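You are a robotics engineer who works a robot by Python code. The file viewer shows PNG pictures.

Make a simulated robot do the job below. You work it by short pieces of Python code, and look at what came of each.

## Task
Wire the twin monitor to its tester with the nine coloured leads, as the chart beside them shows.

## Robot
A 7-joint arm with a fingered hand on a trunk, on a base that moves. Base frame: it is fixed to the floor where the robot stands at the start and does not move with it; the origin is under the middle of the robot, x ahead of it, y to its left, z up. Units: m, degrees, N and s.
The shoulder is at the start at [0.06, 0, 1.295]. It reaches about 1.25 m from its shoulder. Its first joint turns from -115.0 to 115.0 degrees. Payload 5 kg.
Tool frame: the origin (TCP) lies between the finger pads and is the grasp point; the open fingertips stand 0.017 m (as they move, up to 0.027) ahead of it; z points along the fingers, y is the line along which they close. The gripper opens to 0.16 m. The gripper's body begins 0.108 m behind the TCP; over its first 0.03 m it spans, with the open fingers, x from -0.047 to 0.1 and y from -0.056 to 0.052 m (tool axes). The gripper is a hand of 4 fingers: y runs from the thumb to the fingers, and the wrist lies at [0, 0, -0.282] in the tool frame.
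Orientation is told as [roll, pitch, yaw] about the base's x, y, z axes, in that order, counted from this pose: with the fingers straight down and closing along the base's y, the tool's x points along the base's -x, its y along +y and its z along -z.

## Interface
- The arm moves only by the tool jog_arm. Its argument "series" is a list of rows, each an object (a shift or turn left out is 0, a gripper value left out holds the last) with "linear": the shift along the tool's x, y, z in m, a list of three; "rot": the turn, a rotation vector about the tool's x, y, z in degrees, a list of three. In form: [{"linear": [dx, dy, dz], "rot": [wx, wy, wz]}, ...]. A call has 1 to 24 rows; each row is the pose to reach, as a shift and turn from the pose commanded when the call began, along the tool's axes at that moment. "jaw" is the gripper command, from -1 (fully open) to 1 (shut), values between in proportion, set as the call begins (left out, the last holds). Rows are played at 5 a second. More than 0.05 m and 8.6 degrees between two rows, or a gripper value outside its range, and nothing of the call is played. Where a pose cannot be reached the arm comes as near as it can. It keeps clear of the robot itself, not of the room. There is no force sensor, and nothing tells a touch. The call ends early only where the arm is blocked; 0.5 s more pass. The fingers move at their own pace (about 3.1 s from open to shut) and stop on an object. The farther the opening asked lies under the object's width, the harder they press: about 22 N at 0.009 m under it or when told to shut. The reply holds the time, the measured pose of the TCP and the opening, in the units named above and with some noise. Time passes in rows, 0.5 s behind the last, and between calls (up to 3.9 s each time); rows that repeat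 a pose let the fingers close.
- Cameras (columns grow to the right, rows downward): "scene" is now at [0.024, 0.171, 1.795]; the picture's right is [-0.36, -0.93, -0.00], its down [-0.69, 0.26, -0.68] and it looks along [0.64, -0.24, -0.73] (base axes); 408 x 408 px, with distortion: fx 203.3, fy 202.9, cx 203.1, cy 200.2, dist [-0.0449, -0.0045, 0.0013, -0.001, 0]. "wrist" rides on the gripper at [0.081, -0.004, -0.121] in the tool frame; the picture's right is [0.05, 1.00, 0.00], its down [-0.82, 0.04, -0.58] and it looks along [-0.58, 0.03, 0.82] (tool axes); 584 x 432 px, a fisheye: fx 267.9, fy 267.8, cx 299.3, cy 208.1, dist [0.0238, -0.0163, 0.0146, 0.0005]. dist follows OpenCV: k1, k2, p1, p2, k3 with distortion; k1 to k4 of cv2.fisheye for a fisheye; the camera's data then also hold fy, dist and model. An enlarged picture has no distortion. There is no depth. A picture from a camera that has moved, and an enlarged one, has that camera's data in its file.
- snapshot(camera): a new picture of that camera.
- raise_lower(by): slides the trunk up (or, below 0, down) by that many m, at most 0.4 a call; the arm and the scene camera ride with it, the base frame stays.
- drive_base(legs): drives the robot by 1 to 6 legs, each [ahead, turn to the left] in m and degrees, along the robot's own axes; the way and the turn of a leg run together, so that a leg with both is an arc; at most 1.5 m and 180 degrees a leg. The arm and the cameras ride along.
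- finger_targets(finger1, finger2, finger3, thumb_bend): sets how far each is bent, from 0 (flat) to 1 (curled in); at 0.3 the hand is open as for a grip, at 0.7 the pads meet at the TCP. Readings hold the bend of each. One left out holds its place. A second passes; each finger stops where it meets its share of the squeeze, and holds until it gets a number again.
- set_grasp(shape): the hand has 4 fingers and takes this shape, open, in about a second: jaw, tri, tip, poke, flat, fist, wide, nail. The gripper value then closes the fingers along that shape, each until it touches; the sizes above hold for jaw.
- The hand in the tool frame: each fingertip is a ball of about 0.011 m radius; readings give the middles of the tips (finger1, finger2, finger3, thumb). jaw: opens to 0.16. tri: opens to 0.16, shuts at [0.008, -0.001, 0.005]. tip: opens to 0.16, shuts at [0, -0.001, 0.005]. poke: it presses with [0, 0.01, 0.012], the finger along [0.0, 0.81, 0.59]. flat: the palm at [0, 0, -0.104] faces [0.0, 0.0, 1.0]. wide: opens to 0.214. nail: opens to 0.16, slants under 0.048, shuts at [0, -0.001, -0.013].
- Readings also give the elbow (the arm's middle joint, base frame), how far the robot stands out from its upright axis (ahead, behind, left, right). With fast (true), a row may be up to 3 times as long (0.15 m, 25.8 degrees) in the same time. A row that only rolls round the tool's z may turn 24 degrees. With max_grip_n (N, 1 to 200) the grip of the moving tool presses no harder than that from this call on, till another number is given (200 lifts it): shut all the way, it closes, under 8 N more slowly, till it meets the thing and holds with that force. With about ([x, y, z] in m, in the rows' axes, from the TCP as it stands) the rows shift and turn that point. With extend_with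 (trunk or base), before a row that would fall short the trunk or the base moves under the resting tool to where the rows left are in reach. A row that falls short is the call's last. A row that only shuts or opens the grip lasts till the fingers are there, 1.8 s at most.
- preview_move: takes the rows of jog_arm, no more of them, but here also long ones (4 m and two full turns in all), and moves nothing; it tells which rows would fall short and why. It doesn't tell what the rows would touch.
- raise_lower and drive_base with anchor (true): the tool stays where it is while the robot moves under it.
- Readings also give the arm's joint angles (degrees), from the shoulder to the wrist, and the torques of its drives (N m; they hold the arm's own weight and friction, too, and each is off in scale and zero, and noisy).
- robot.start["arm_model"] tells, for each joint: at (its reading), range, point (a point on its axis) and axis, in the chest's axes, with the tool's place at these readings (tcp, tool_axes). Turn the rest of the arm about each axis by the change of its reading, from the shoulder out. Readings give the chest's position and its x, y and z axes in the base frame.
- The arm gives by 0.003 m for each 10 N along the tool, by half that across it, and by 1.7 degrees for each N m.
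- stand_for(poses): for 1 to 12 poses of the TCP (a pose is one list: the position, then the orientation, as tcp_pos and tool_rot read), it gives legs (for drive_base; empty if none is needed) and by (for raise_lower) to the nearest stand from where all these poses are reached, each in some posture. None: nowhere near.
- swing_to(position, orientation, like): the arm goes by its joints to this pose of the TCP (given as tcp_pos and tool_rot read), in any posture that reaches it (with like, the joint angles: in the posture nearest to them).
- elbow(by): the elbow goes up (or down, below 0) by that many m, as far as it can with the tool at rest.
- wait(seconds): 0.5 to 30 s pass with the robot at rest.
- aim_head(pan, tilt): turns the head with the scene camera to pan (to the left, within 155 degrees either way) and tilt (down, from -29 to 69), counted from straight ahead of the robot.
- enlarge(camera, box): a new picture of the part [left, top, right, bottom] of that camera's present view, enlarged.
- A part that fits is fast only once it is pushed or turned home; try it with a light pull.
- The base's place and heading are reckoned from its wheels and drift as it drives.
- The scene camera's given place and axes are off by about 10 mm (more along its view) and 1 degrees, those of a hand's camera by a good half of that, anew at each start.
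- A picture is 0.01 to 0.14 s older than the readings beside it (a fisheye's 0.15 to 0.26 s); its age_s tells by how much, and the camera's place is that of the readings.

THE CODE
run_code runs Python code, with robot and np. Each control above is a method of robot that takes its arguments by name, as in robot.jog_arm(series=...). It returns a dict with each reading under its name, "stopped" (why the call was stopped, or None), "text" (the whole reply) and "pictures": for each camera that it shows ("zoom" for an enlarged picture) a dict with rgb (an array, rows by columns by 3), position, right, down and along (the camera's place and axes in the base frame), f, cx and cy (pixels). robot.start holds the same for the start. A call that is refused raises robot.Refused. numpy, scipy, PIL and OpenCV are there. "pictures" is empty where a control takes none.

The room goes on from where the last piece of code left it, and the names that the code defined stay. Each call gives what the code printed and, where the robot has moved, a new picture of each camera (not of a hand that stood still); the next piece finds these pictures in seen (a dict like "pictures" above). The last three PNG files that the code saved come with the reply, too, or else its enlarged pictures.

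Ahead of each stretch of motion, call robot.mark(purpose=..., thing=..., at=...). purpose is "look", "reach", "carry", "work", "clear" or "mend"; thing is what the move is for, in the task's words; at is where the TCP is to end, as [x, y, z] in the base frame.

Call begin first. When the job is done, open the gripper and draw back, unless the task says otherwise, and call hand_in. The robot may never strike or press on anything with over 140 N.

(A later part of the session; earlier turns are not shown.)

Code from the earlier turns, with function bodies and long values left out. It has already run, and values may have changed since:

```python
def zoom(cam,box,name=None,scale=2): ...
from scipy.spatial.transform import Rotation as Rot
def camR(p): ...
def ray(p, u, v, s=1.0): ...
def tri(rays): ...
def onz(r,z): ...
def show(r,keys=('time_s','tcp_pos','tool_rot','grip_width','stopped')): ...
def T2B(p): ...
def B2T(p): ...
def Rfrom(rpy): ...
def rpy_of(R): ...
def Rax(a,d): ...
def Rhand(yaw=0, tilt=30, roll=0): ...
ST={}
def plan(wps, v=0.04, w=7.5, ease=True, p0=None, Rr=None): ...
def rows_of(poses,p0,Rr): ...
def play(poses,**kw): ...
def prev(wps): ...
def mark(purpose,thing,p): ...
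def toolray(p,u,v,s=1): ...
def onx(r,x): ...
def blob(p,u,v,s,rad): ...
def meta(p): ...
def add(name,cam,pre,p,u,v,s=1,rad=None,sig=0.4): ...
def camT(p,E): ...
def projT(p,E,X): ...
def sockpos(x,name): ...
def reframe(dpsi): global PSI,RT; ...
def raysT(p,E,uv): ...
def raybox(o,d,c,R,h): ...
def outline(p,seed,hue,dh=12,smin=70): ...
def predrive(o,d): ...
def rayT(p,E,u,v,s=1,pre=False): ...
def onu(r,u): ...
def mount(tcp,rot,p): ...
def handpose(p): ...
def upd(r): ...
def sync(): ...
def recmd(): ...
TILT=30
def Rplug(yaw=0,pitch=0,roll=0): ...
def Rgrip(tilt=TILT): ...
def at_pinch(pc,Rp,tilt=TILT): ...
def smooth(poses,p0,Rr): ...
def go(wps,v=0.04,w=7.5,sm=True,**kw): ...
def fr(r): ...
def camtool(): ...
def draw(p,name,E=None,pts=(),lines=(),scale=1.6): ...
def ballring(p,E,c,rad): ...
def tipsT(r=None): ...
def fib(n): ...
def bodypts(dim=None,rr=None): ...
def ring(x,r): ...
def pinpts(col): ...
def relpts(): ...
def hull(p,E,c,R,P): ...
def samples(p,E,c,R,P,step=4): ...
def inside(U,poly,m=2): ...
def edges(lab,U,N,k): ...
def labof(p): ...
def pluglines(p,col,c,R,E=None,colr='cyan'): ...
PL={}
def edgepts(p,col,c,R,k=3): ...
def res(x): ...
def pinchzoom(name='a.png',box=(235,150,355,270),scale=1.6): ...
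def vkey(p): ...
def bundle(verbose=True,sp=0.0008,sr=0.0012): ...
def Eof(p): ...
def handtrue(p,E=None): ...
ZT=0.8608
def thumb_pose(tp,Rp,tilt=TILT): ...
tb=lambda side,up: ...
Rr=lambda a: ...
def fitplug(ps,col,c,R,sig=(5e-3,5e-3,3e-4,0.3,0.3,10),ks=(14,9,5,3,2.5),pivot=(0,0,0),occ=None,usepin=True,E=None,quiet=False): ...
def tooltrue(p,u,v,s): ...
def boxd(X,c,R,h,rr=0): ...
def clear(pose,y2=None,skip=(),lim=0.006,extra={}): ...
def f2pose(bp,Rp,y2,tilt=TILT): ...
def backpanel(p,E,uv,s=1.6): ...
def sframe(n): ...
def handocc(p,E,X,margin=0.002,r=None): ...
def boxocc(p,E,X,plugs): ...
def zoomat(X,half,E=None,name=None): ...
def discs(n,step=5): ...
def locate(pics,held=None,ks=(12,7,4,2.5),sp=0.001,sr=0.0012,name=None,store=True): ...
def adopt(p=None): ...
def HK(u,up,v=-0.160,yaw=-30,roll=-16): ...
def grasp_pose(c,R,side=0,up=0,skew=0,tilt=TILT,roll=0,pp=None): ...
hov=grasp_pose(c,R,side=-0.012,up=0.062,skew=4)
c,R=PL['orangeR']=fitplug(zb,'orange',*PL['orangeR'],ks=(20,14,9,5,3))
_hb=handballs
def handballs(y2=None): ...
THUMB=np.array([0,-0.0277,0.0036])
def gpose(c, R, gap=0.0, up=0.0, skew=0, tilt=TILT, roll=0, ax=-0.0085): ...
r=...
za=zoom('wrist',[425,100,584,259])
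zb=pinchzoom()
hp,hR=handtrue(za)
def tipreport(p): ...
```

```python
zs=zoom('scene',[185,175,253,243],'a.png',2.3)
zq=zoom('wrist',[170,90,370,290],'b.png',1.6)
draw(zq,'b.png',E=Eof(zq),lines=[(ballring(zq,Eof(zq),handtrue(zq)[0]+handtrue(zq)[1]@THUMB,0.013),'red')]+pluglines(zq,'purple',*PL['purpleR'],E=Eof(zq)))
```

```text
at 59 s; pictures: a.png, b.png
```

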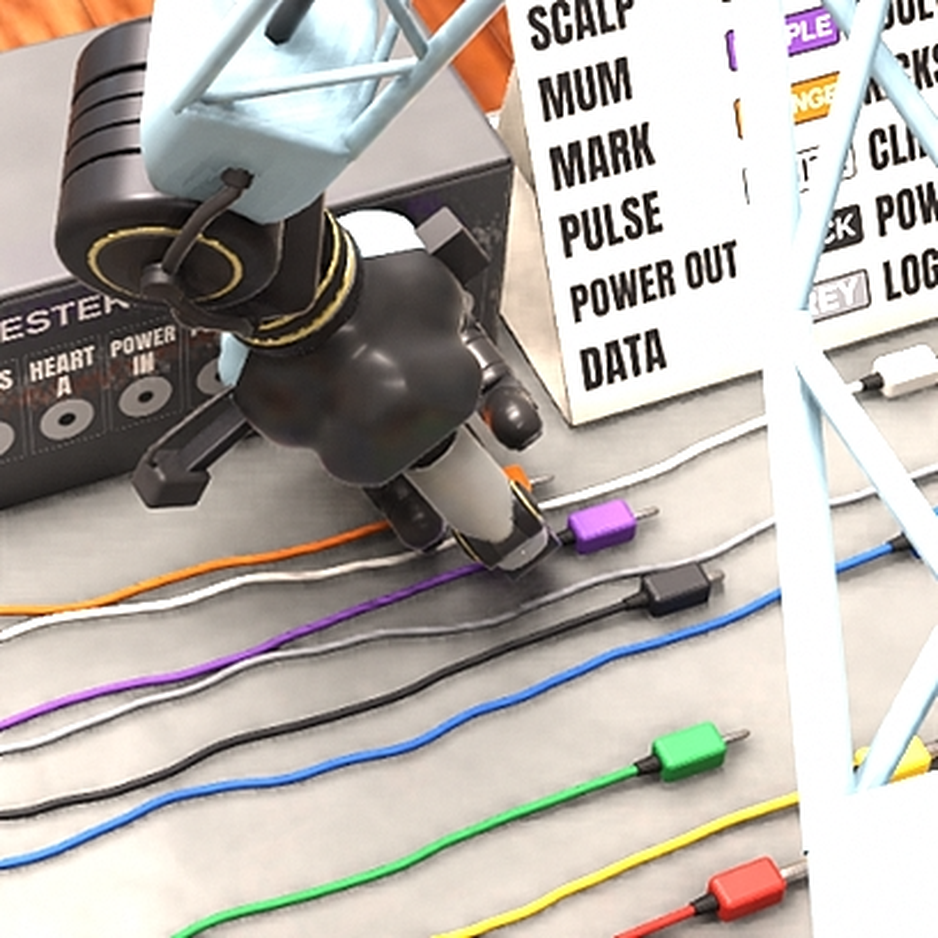

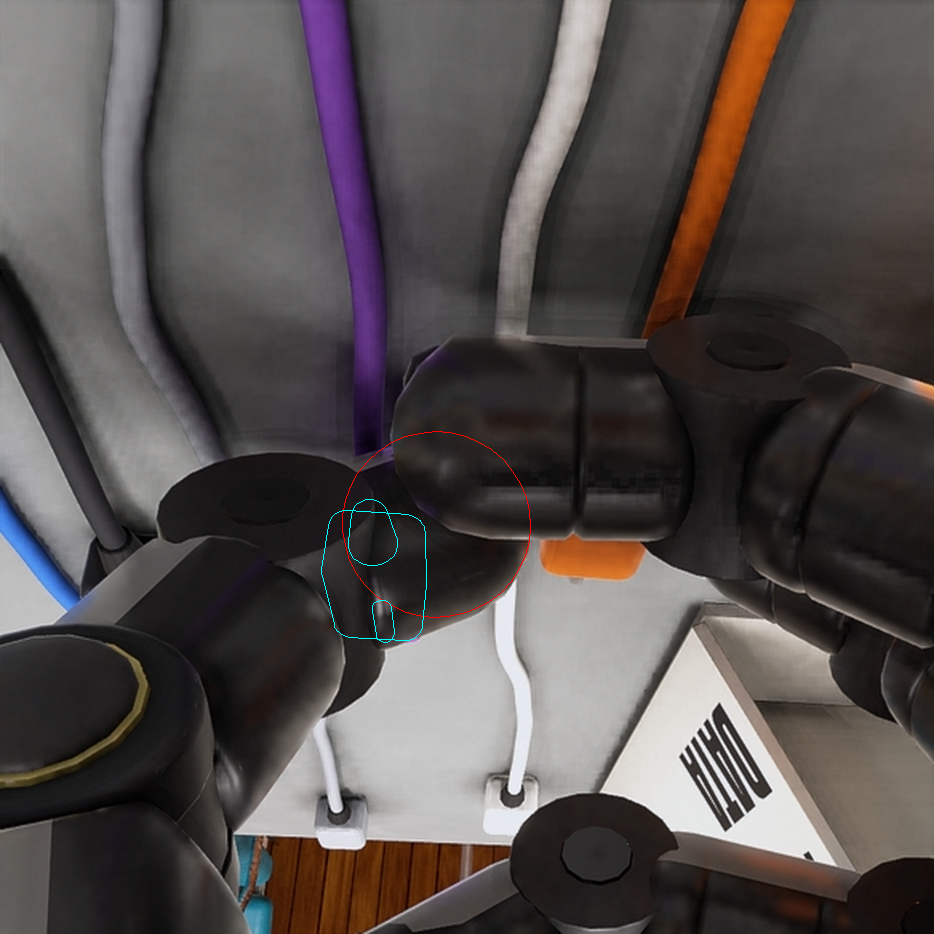

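```python
d=R@np.array([0,-0.004,0])
r=go([(ST['cp']+d,ST['cR'],0.002),(ST['cp']+d+[0,0,-0.001],ST['cR']),(ST['cp']+d+[0,0,-0.001],ST['cR'])]); fr(r); print(r['joint torques'])
za=zoom('wrist',[425,100,584,259]); zb=pinchzoom()
locate([za])
hp,hR=handtrue(za); print('true-cmd',(hp-ST['cp'])*1000,Rot.from_matrix(hR@ST['cR'].T).as_rotvec(degrees=True))
tipreport(za)
zq=zoom('wrist',[170,90,370,290])
draw(zq,'b.png',E=Eof(zq),lines=[(ballring(zq,Eof(zq),hp+hR@THUMB,0.013),'red')]+pluglines(zq,'orange',c,R,E=Eof(zq)))
```

```text
t 60.8 pos [ 0.9223 -0.186   0.8784] err mm [ 1.2 -1.6  4.7] deg [-0.36  0.12  0.01] stopped None
t 60.8 [0.87, 0.67, 1.0, 0.38] [[29.6, -17.6, -24.2], [-0.2, 15.9, 6.7], [-29.8, -25.2, -52.0], [-0.6, -25.2, 3.7]] 0.0257
[-1.05, -33.73, 5.92, -4.92, 0.98, 1.67, 0.3]
locate dpos [0.17 0.84 0.24] drot [-0.01 -0.01  0.  ] med 0.46 inl 0.81 n 130 ['T5', 'T6']
true-cmd [ 1.3832 -0.78    4.9982] [-0.3676  0.1095  0.0068]
thumb [ -5.2 -26.5   7.7] f2 [-8.3 17.1  5.5]
at 61 s; pictures: scene, wrist, a.png, b.png
```

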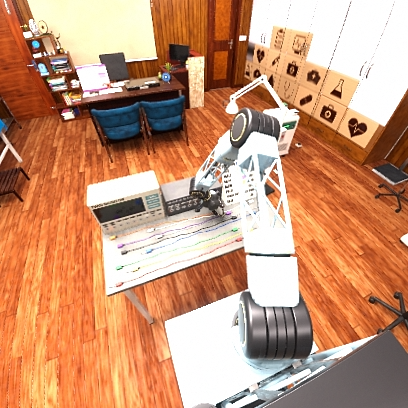

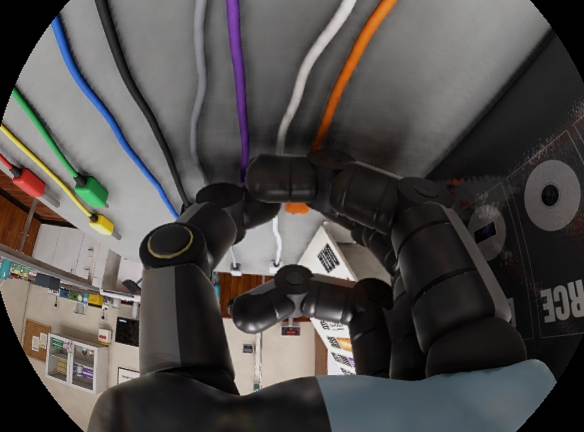

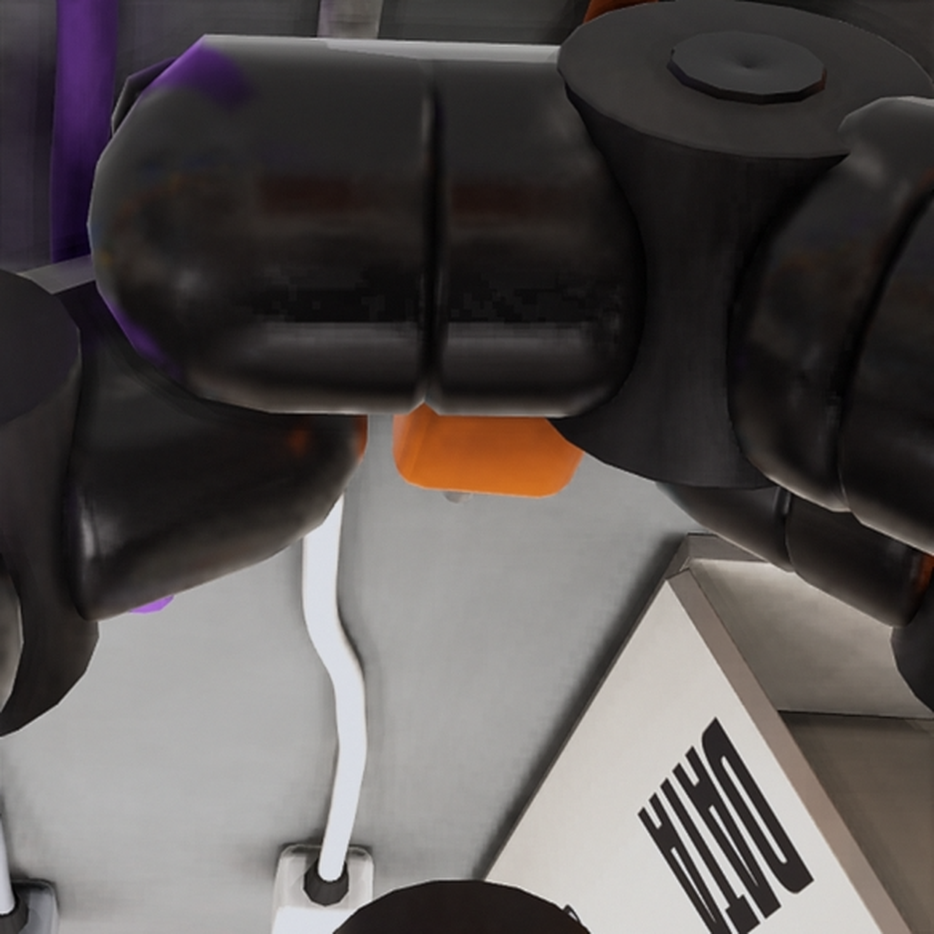

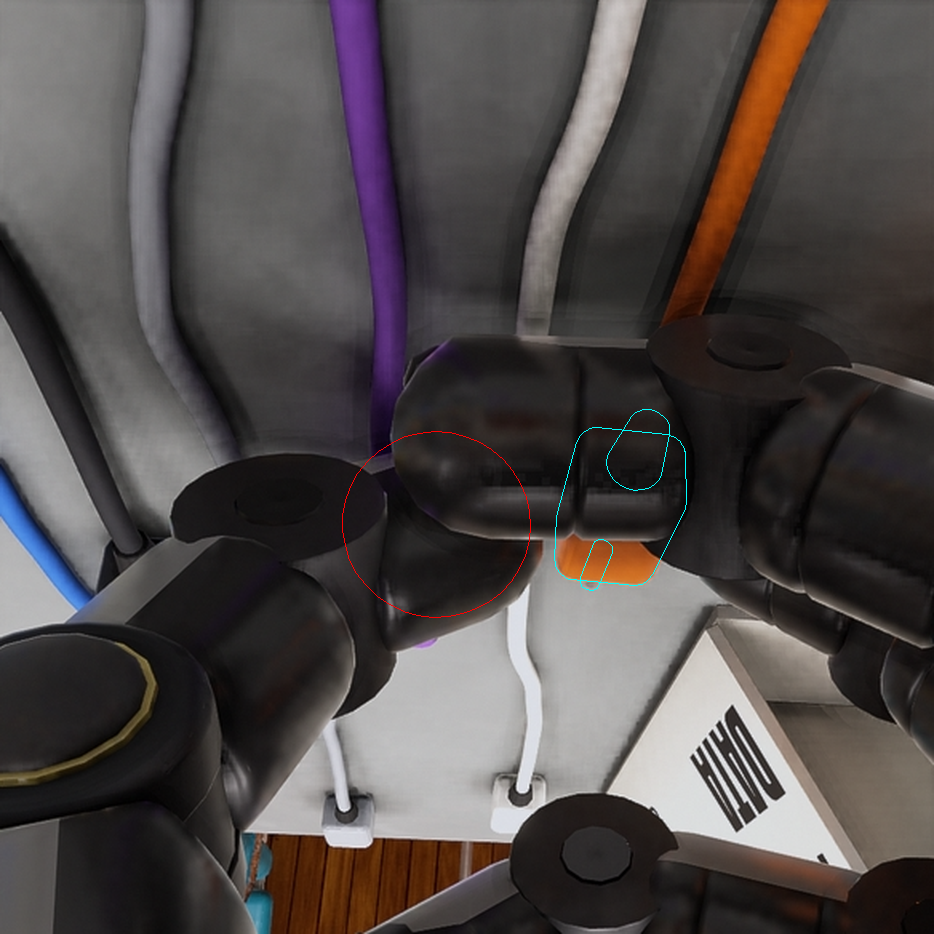

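```python
r=upd(robot.finger_targets(finger2=0.715)); fr(r)
r=upd(robot.wait(seconds=0.6)); fr(r)
z0=zoom('wrist',[250,175,330,255],'a.png',1.6)
```

```text
t 61.7 [0.87, 0.69, 1.0, 0.38] [[29.6, -17.6, -24.2], [0.2, 12.8, 7.1], [-29.8, -25.2, -52.0], [0.1, -25.3, 3.7]] 0.0266
t 62.3 [0.87, 0.69, 1.0, 0.38] [[29.6, -17.6, -24.2], [0.2, 12.8, 7.1], [-29.8, -25.2, -52.0], [0.1, -25.3, 3.7]] 0.0266
at 62 s; pictures: scene, wrist, a.png
```

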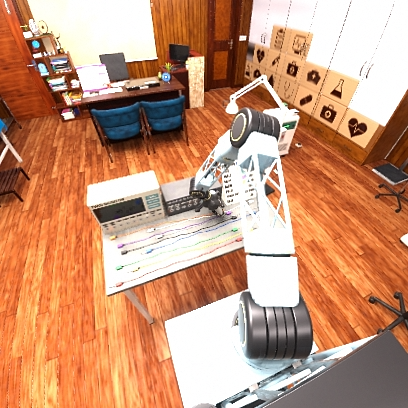

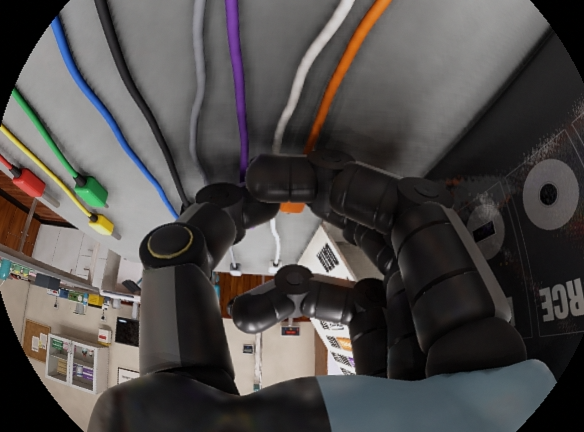

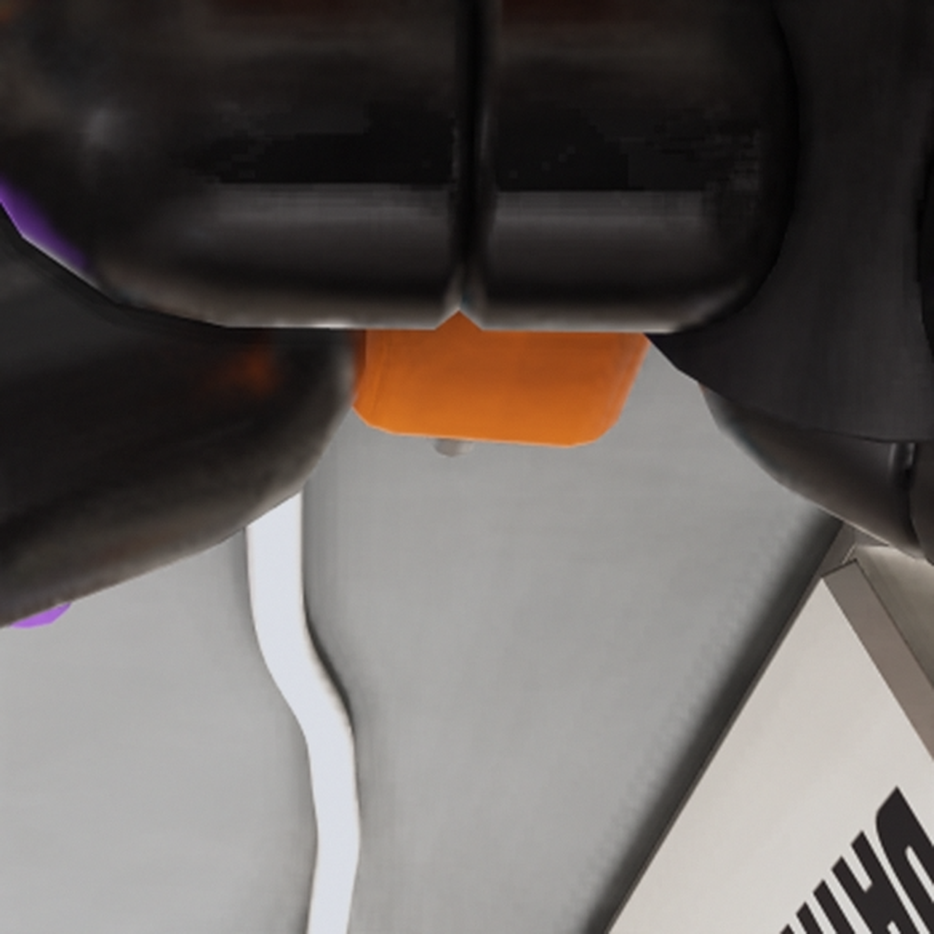

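```python
mark('carry','orange lead, tester end',ST['cp']+[-0.01,0,0.03])
p0=ST['cp'].copy();R_=ST['cR'].copy()
r=go([(p0+[0,0,0.006],R_,0.002),(p0+[-0.003,0,0.014],R_,0.004),(p0+[-0.01,0,0.03],R_,0.008),(p0+[-0.01,0,0.03],R_)]); fr(r)
z1_=zoom('wrist',[250,175,330,255],'b.png',1.6)
```

```text
t 64.9 pos [ 0.9125 -0.1858  0.9031] err mm [ 1.4 -1.4 -0.6] deg [-0.11  0.1   0.12] stopped None
t 64.9 [0.87, 0.68, 1.0, 0.38] [[29.6, -17.6, -24.2], [0.2, 12.8, 7.1], [-29.8, -25.2, -52.0], [-0.1, -27.5, 4.3]] 0.0272
at 65 s; pictures: scene, wrist, b.png
```

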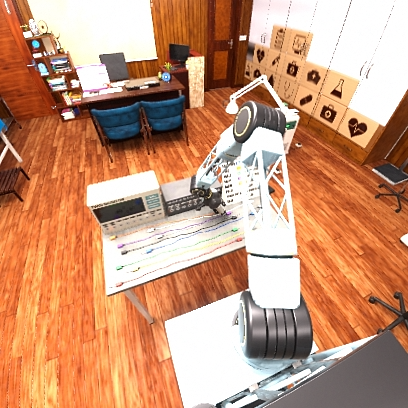

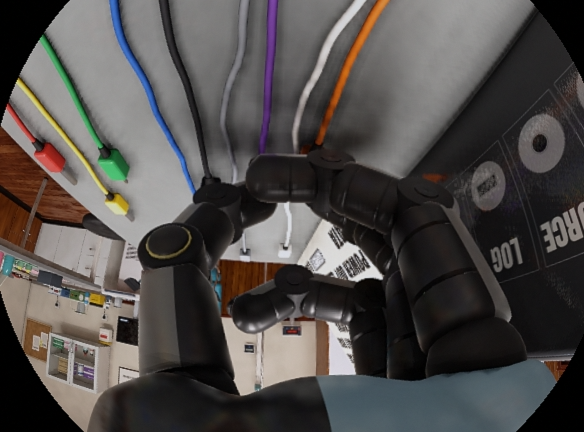

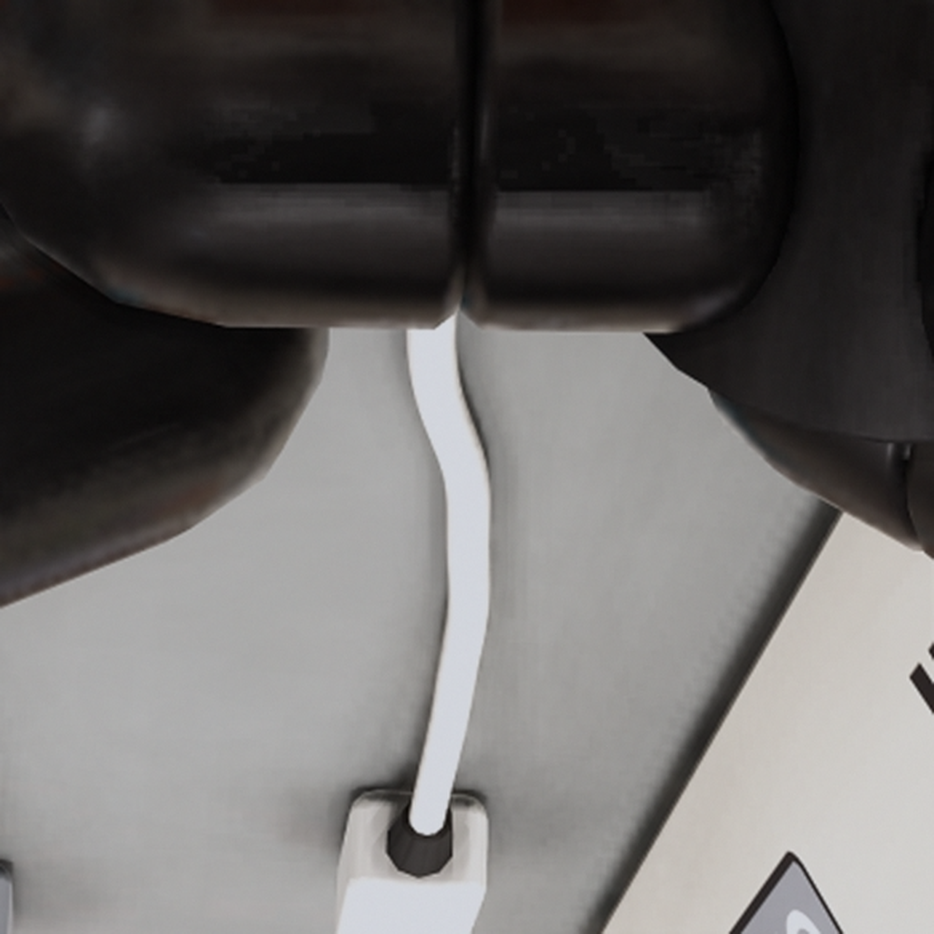

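```python
mark('mend','orange lead, tester end',ST['cp']+[0,0,0.03])
r=go([(ST['cp']+[0,0,0.03],ST['cR'])],v=0.015)
r=upd(robot.finger_targets(finger2=0.665)); fr(r)
zb=zoom('wrist',[230,50,380,200]); za=zoom('wrist',[385,20,584,219])
locate([za])
c,R=PL['orangeR']=fitplug(zb,'orange',c+[-0.004,0,0],R,ks=(20,14,9,5,3))
draw(zb,'b.png',E=Eof(zb),lines=pluglines(zb,'orange',*PL['orangeR'],E=Eof(zb)))
```

```text
t 66.0 pos [ 0.9129 -0.1859  0.9335] err mm [ 1.8 -1.5 -0.2] deg [-0.04  0.05  0.01] stopped None
t 66.9 [0.87, 0.66, 1.0, 0.38] [[29.6, -17.6, -24.2], [0.4, 17.7, 5.9], [-29.8, -25.2, -52.0], [-0.1, -27.5, 4.3]] 0.0272
locate dpos [-0.6   0.61  0.32] drot [-0.   -0.01  0.  ] med 0.29 inl 0.99 n 324 ['T4', 'T5', 'T6', 'T7']
orange c [ 0.917  -0.1951  0.8675] ypr [-90.74   0.13   0.05] dx [-0.17 -0.42 -0.11  0.05  0.02  0.83] sd [0.32 0.08 0.27 0.29 0.29 0.39] med 0.23 inl 0.95 n 131
at 67 s; pictures: scene, wrist, b.png
```

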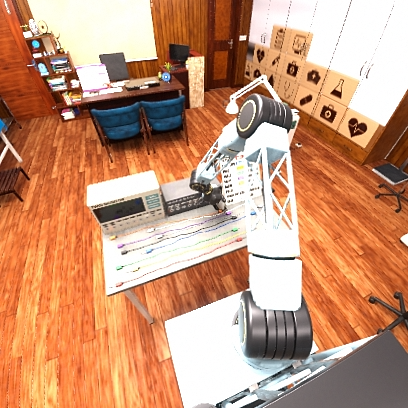

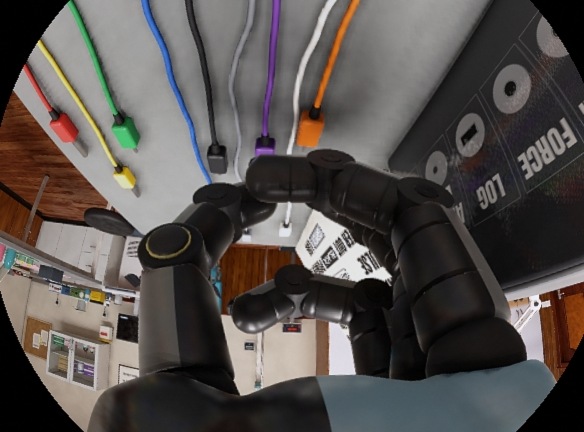

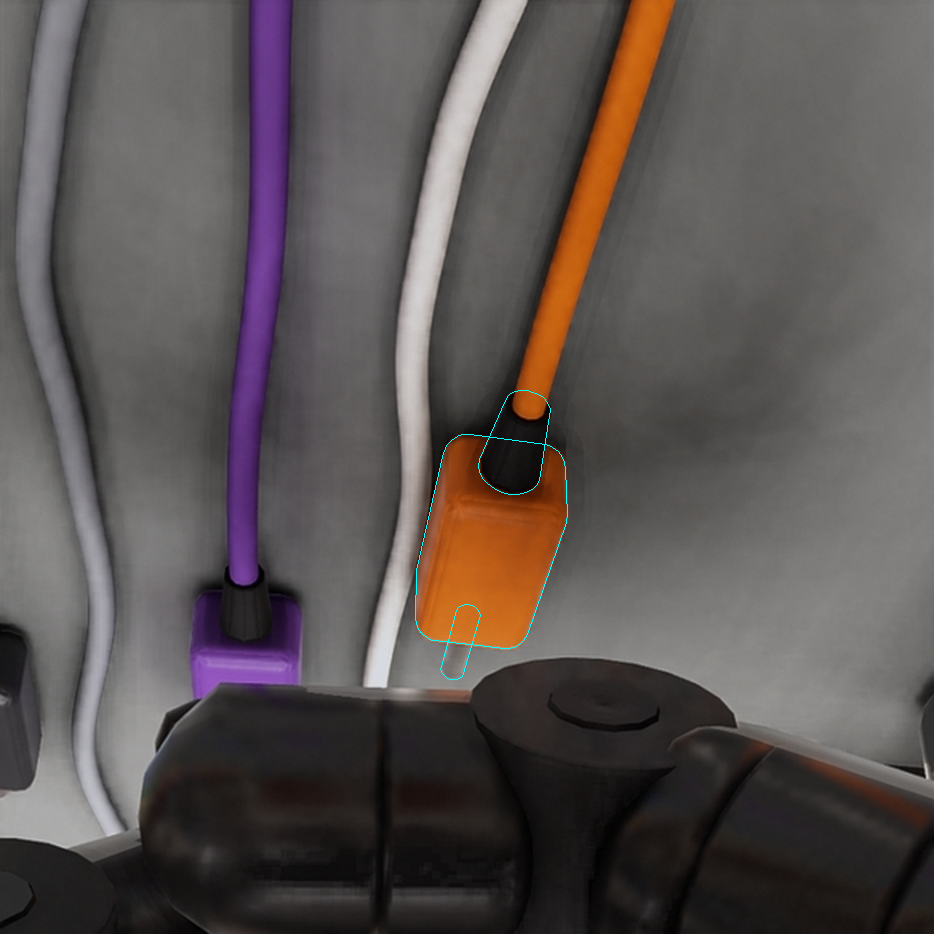

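```python
adopt(za)
LAG=-0.0022
mark('reach','orange lead, tester end',gpose(c,R,0.002,0,2)[0])
w=[gpose(c,R,-0.002,0.018,2,roll=10)+(0.015,),gpose(c,R,-0.002,0.0065+LAG,2,roll=10)+(0.006,),gpose(c,R,0.002,0.003+LAG,2,roll=10)+(0.003,),gpose(c,R,0.010,0.0028+LAG,2,roll=10)+(0.003,),
   gpose(c,R,0.010,0.0028+LAG,2,roll=10),gpose(c,R,0.002,0.0028+LAG,2,roll=6)+(0.004,),gpose(c,R,0.002,0.0028+LAG,2)+(0.004,),gpose(c,R,0.002,0.0028+LAG,2)]
print(clear(gpose(c,R,0.002,0.001,2),0.0177))
r=go(w); fr(r); print(r['joint torques'])
za=zoom('wrist',[425,100,584,259]); zb=pinchzoom()
locate([za])
hp,hR=handtrue(za); print('true-cmd',(hp-ST['cp'])*1000,Rot.from_matrix(hR@ST['cR'].T).as_rotvec(degrees=True))
tipreport(za)
zq=zoom('wrist',[170,90,370,290])
draw(zq,'b.png',E=Eof(zq),lines=[(ballring(zq,Eof(zq),hp+hR@THUMB,0.013),'red')]+pluglines(zq,'orange',c,R,E=Eof(zq)))
draw(zb,'a.png',E=Eof(zb),lines=pluglines(zb,'orange',c,R,E=Eof(zb)))
```

```text
['table-th.0 1.1', 'tester-f2.2 2.4', 'orangeR-th.0 2.3']
t 70.7 pos [ 0.9232 -0.1842  0.8786] err mm [1.5 0.3 0.8] deg [ 0.28  0.16 -0.17] stopped None
t 70.7 [0.87, 0.66, 1.0, 0.38] [[29.6, -17.6, -24.2], [0.4, 17.7, 5.9], [-29.8, -25.2, -52.0], [0.3, -27.5, 3.1]] 0.0267
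[-0.71, -39.89, 3.48, -7.89, -0.06, 0.29, 0.19]
locate dpos [-1.32  0.61  0.72] drot [-0.01 -0.01 -0.01] med 0.68 inl 0.70 n 134 ['T5', 'T6']
true-cmd [0.1803 0.8836 1.5785] [ 0.2739  0.1565 -0.1739]
thumb [ -8.7 -22.8   8.5] f2 [-9.6 22.6  6.6]
at 71 s; pictures: scene, wrist, b.png, a.png
```

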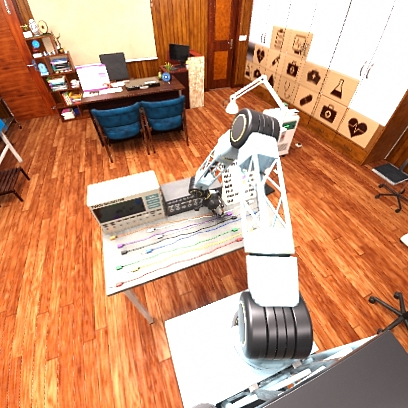

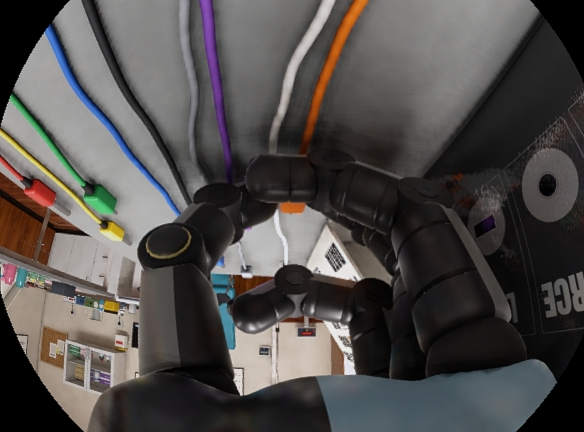

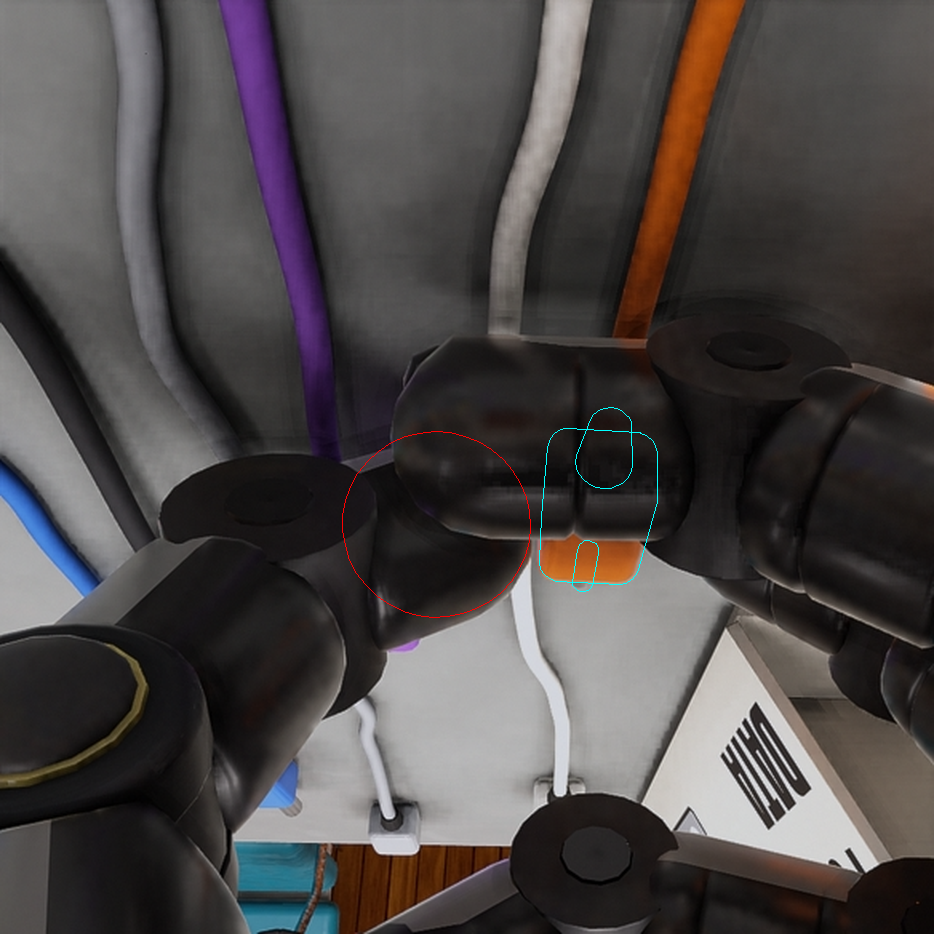

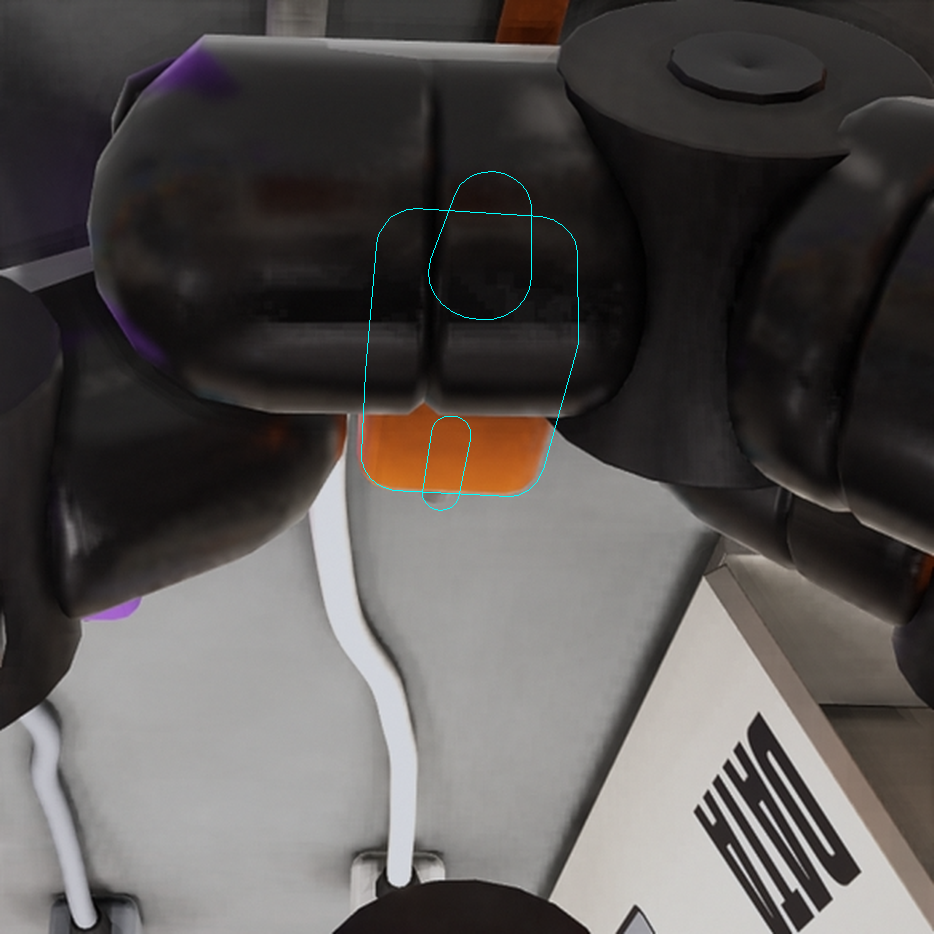

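```python
r=go([(ST['cp']+[0,0,-0.0023],ST['cR'],0.0015),(ST['cp']+[0,0,-0.0023],ST['cR'])]); fr(r); print(r['joint torques'])
za=zoom('wrist',[425,100,584,259]); zb=pinchzoom()
locate([za])
hp,hR=handtrue(za); print('true-cmd',(hp-ST['cp'])*1000,Rot.from_matrix(hR@ST['cR'].T).as_rotvec(degrees=True))
tipreport(za)
draw(zb,'a.png',E=Eof(zb),lines=pluglines(zb,'orange',c,R,E=Eof(zb)))
```

```text
t 71.8 pos [ 0.9224 -0.1846  0.8792] err mm [ 0.7 -0.1  3.7] deg [ 0.19  0.26 -0.09] stopped None
t 71.8 [0.87, 0.66, 1.0, 0.38] [[29.6, -17.6, -24.2], [-0.5, 18.9, 6.1], [-29.8, -25.2, -52.0], [0.3, -27.5, 3.1]] 0.0266
[-1.05, -36.26, 4.68, -5.45, 0.64, 1.44, 0.33]
locate dpos [-0.51  0.69 -0.46] drot [-0.   -0.   -0.01] med 0.56 inl 0.79 n 133 ['T5', 'T6']
true-cmd [0.1652 0.6401 3.2693] [ 0.1906  0.2549 -0.1023]
thumb [ -8.4 -22.8   8. ] f2 [-8.5 23.8  6.3]
at 72 s; pictures: scene, wrist, a.png
```

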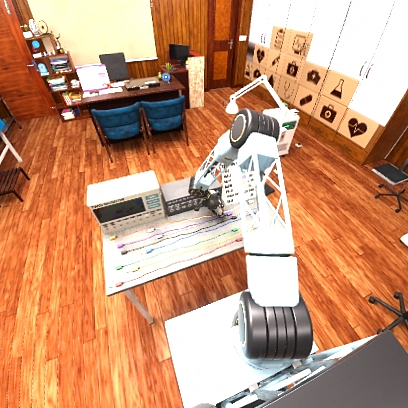

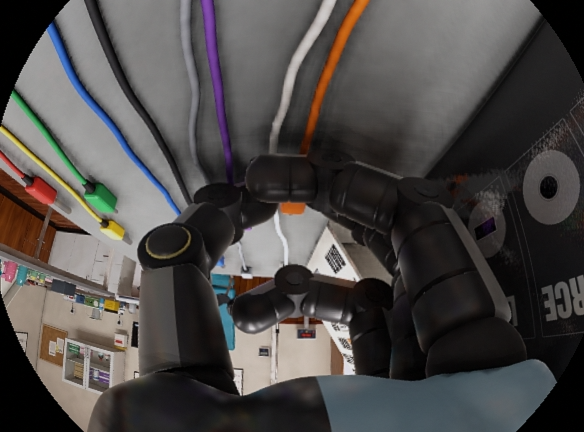

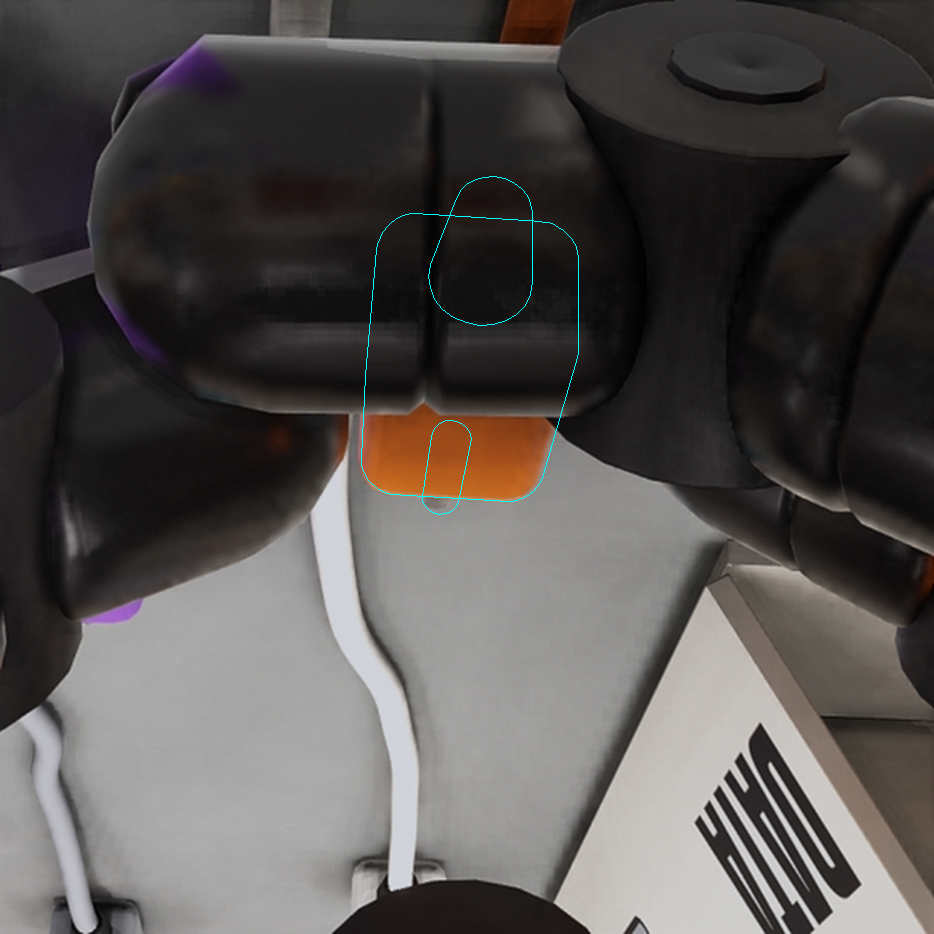

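```python
r=go([(ST['cp']+[0,0,0.0022],ST['cR'],0.003)]); print(r['joint torques'])
r=upd(robot.finger_targets(finger2=0.72)); fr(r); print(r['joint torques'])
z0=zoom('wrist',[250,175,330,255],'a.png',1.6)
r=upd(robot.wait(seconds=1.0)); fr(r)
z0=zoom('wrist',[250,175,330,255],'b.png',1.6)
```

```text
t 72.6 pos [ 0.9226 -0.1845  0.8793] err mm [0.9 0.1 1.7] deg [ 0.27  0.25 -0.1 ] stopped None
[-1.01, -38.57, 4.29, -7.19, 0.11, 0.81, 0.28]
t 73.9 [0.87, 0.72, 1.0, 0.38] [[29.6, -17.6, -24.2], [0.1, 6.3, 3.9], [-29.8, -25.2, -52.0], [-0.3, -28.5, 2.7]] 0.0269
[-0.66, -38.13, 3.81, -5.3, 0.6, 0.25, 0.31]
t 75.3 [0.87, 0.72, 1.0, 0.38] [[29.6, -17.6, -24.2], [0.1, 6.3, 3.9], [-29.8, -25.2, -52.0], [0.2, -28.7, 2.6]] 0.0272
at 75 s; pictures: scene, wrist, a.png, b.png
```

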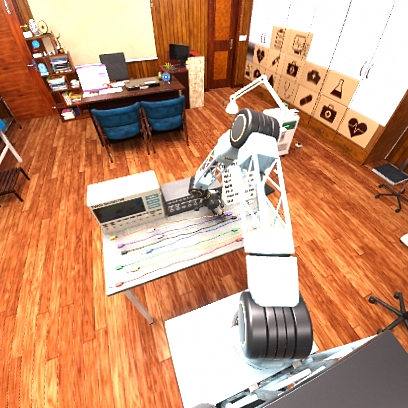

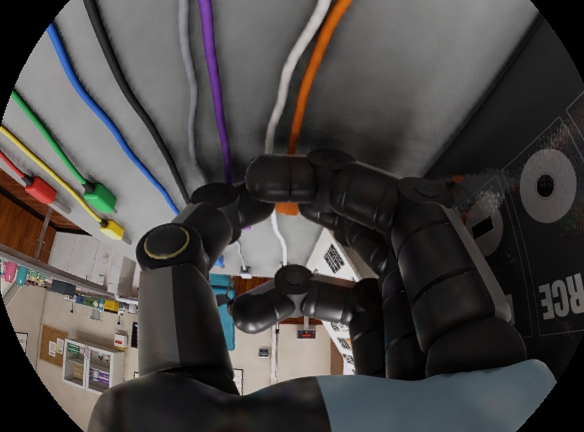

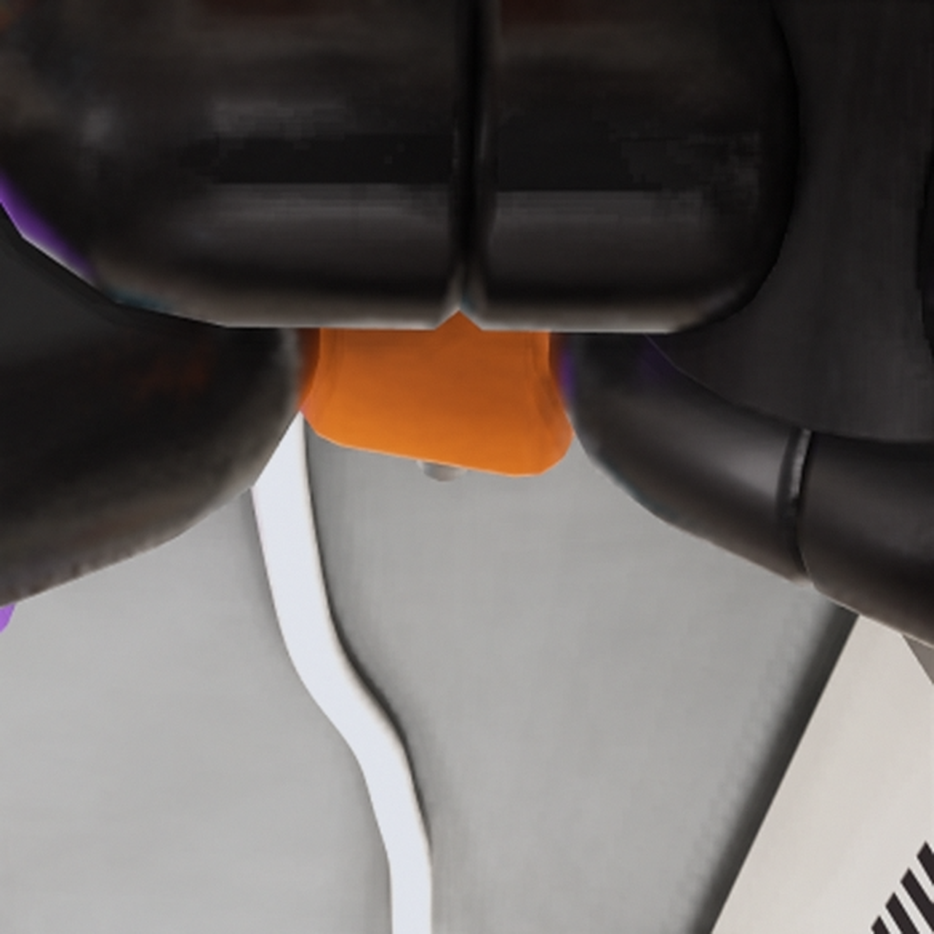

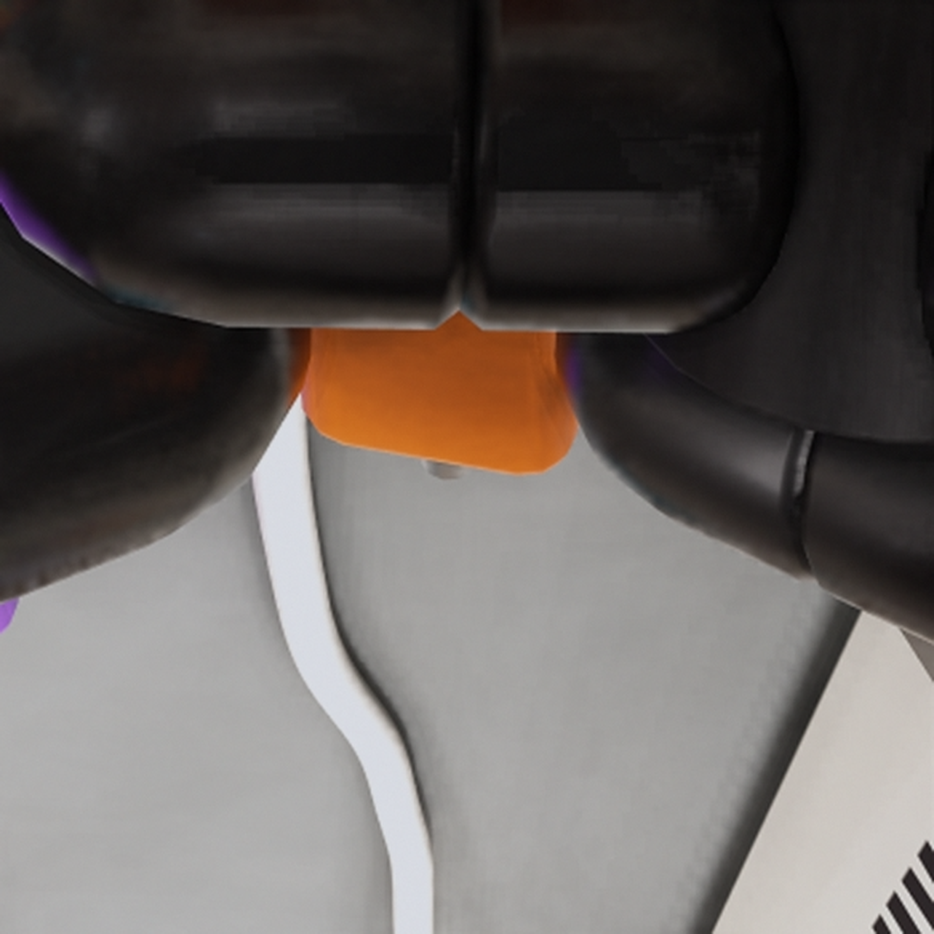

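```python
mark('carry','orange lead, tester end',ST['cp']+[-0.01,0,0.03])
p0=ST['cp'].copy();R_=ST['cR'].copy()
r=go([(p0+[0,0,0.008],R_,0.004),(p0+[-0.005,0,0.025],R_,0.008),(p0+[-0.005,0,0.025],R_)]); fr(r)
z1_=zoom('wrist',[250,175,330,255],'b.png',1.6)
```

```text
t 77.0 pos [ 0.9187 -0.1836  0.9019] err mm [ 2.   0.9 -0.7] deg [ 0.37 -0.   -0.12] stopped None
t 77.0 [0.87, 0.72, 1.0, 0.38] [[29.6, -17.6, -24.2], [0.1, 6.3, 3.9], [-29.8, -25.2, -52.0], [-0.4, -29.6, 4.1]] 0.0274
at 77 s; pictures: scene, wrist, b.png
```

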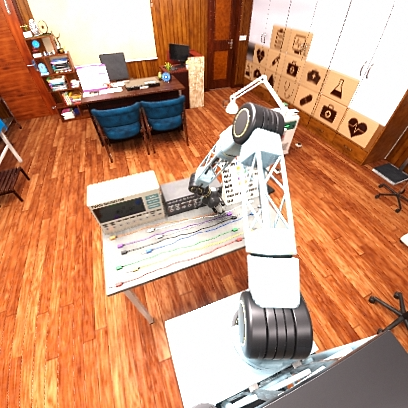

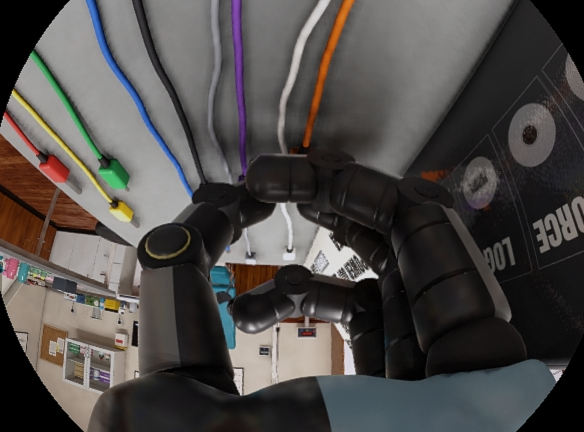

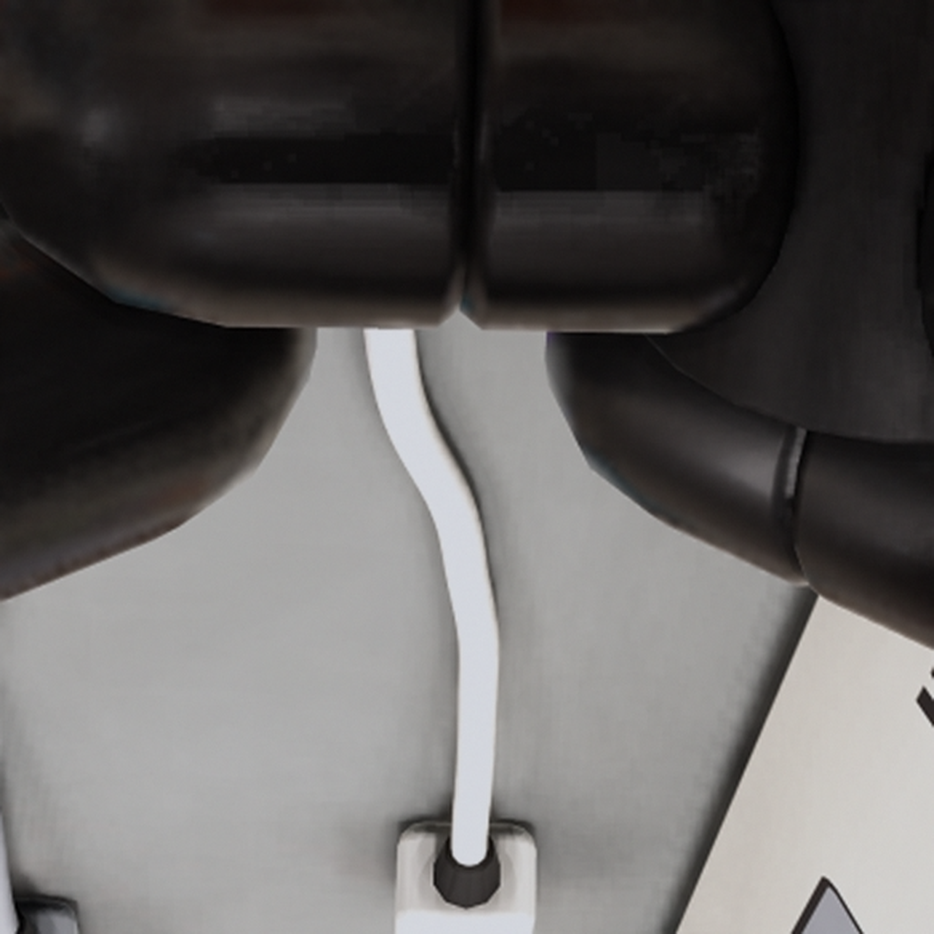

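```python
ST['cp'],ST['cR']=ST['p'].copy(),ST['R'].copy()
tgt=(np.array([0.80,-0.19,0.975]),Rhand(-88,20))
mark('mend','orange lead, tester end',tgt[0])
r=go([(ST['cp']+[-0.02,0,0.035],ST['cR'],0.02),tgt])
r=upd(robot.set_grasp(shape='nail')); fr(r)
r=upd(robot.jog_arm(series=[{'linear':[0,0,0]}]*8,jaw=0.675)); fr(r)
vn=zoom('wrist',[130,90,470,330],'a.png',1.6)
```

```text
t 78.9 pos [ 0.7977 -0.1927  0.9752] err mm [-2.3 -2.7  0.2] deg [-0.24 -0.09 -0.1 ] stopped None
t 79.8 [0.11, 0.31, 0.11, 0.31] [[30.1, 114.3, -7.5], [0.5, 87.8, 7.7], [-30.4, 114.3, -5.5], [-0.3, -89.9, 5.7]] 0.1596
t 84.5 [0.06, 0.69, 0.01, 0.54] [[29.7, 117.0, -8.3], [-0.5, 23.2, -10.8], [-30.2, 124.4, -14.7], [0.2, -26.0, -14.3]] 0.0255
at 84 s; pictures: scene, wrist, a.png
```

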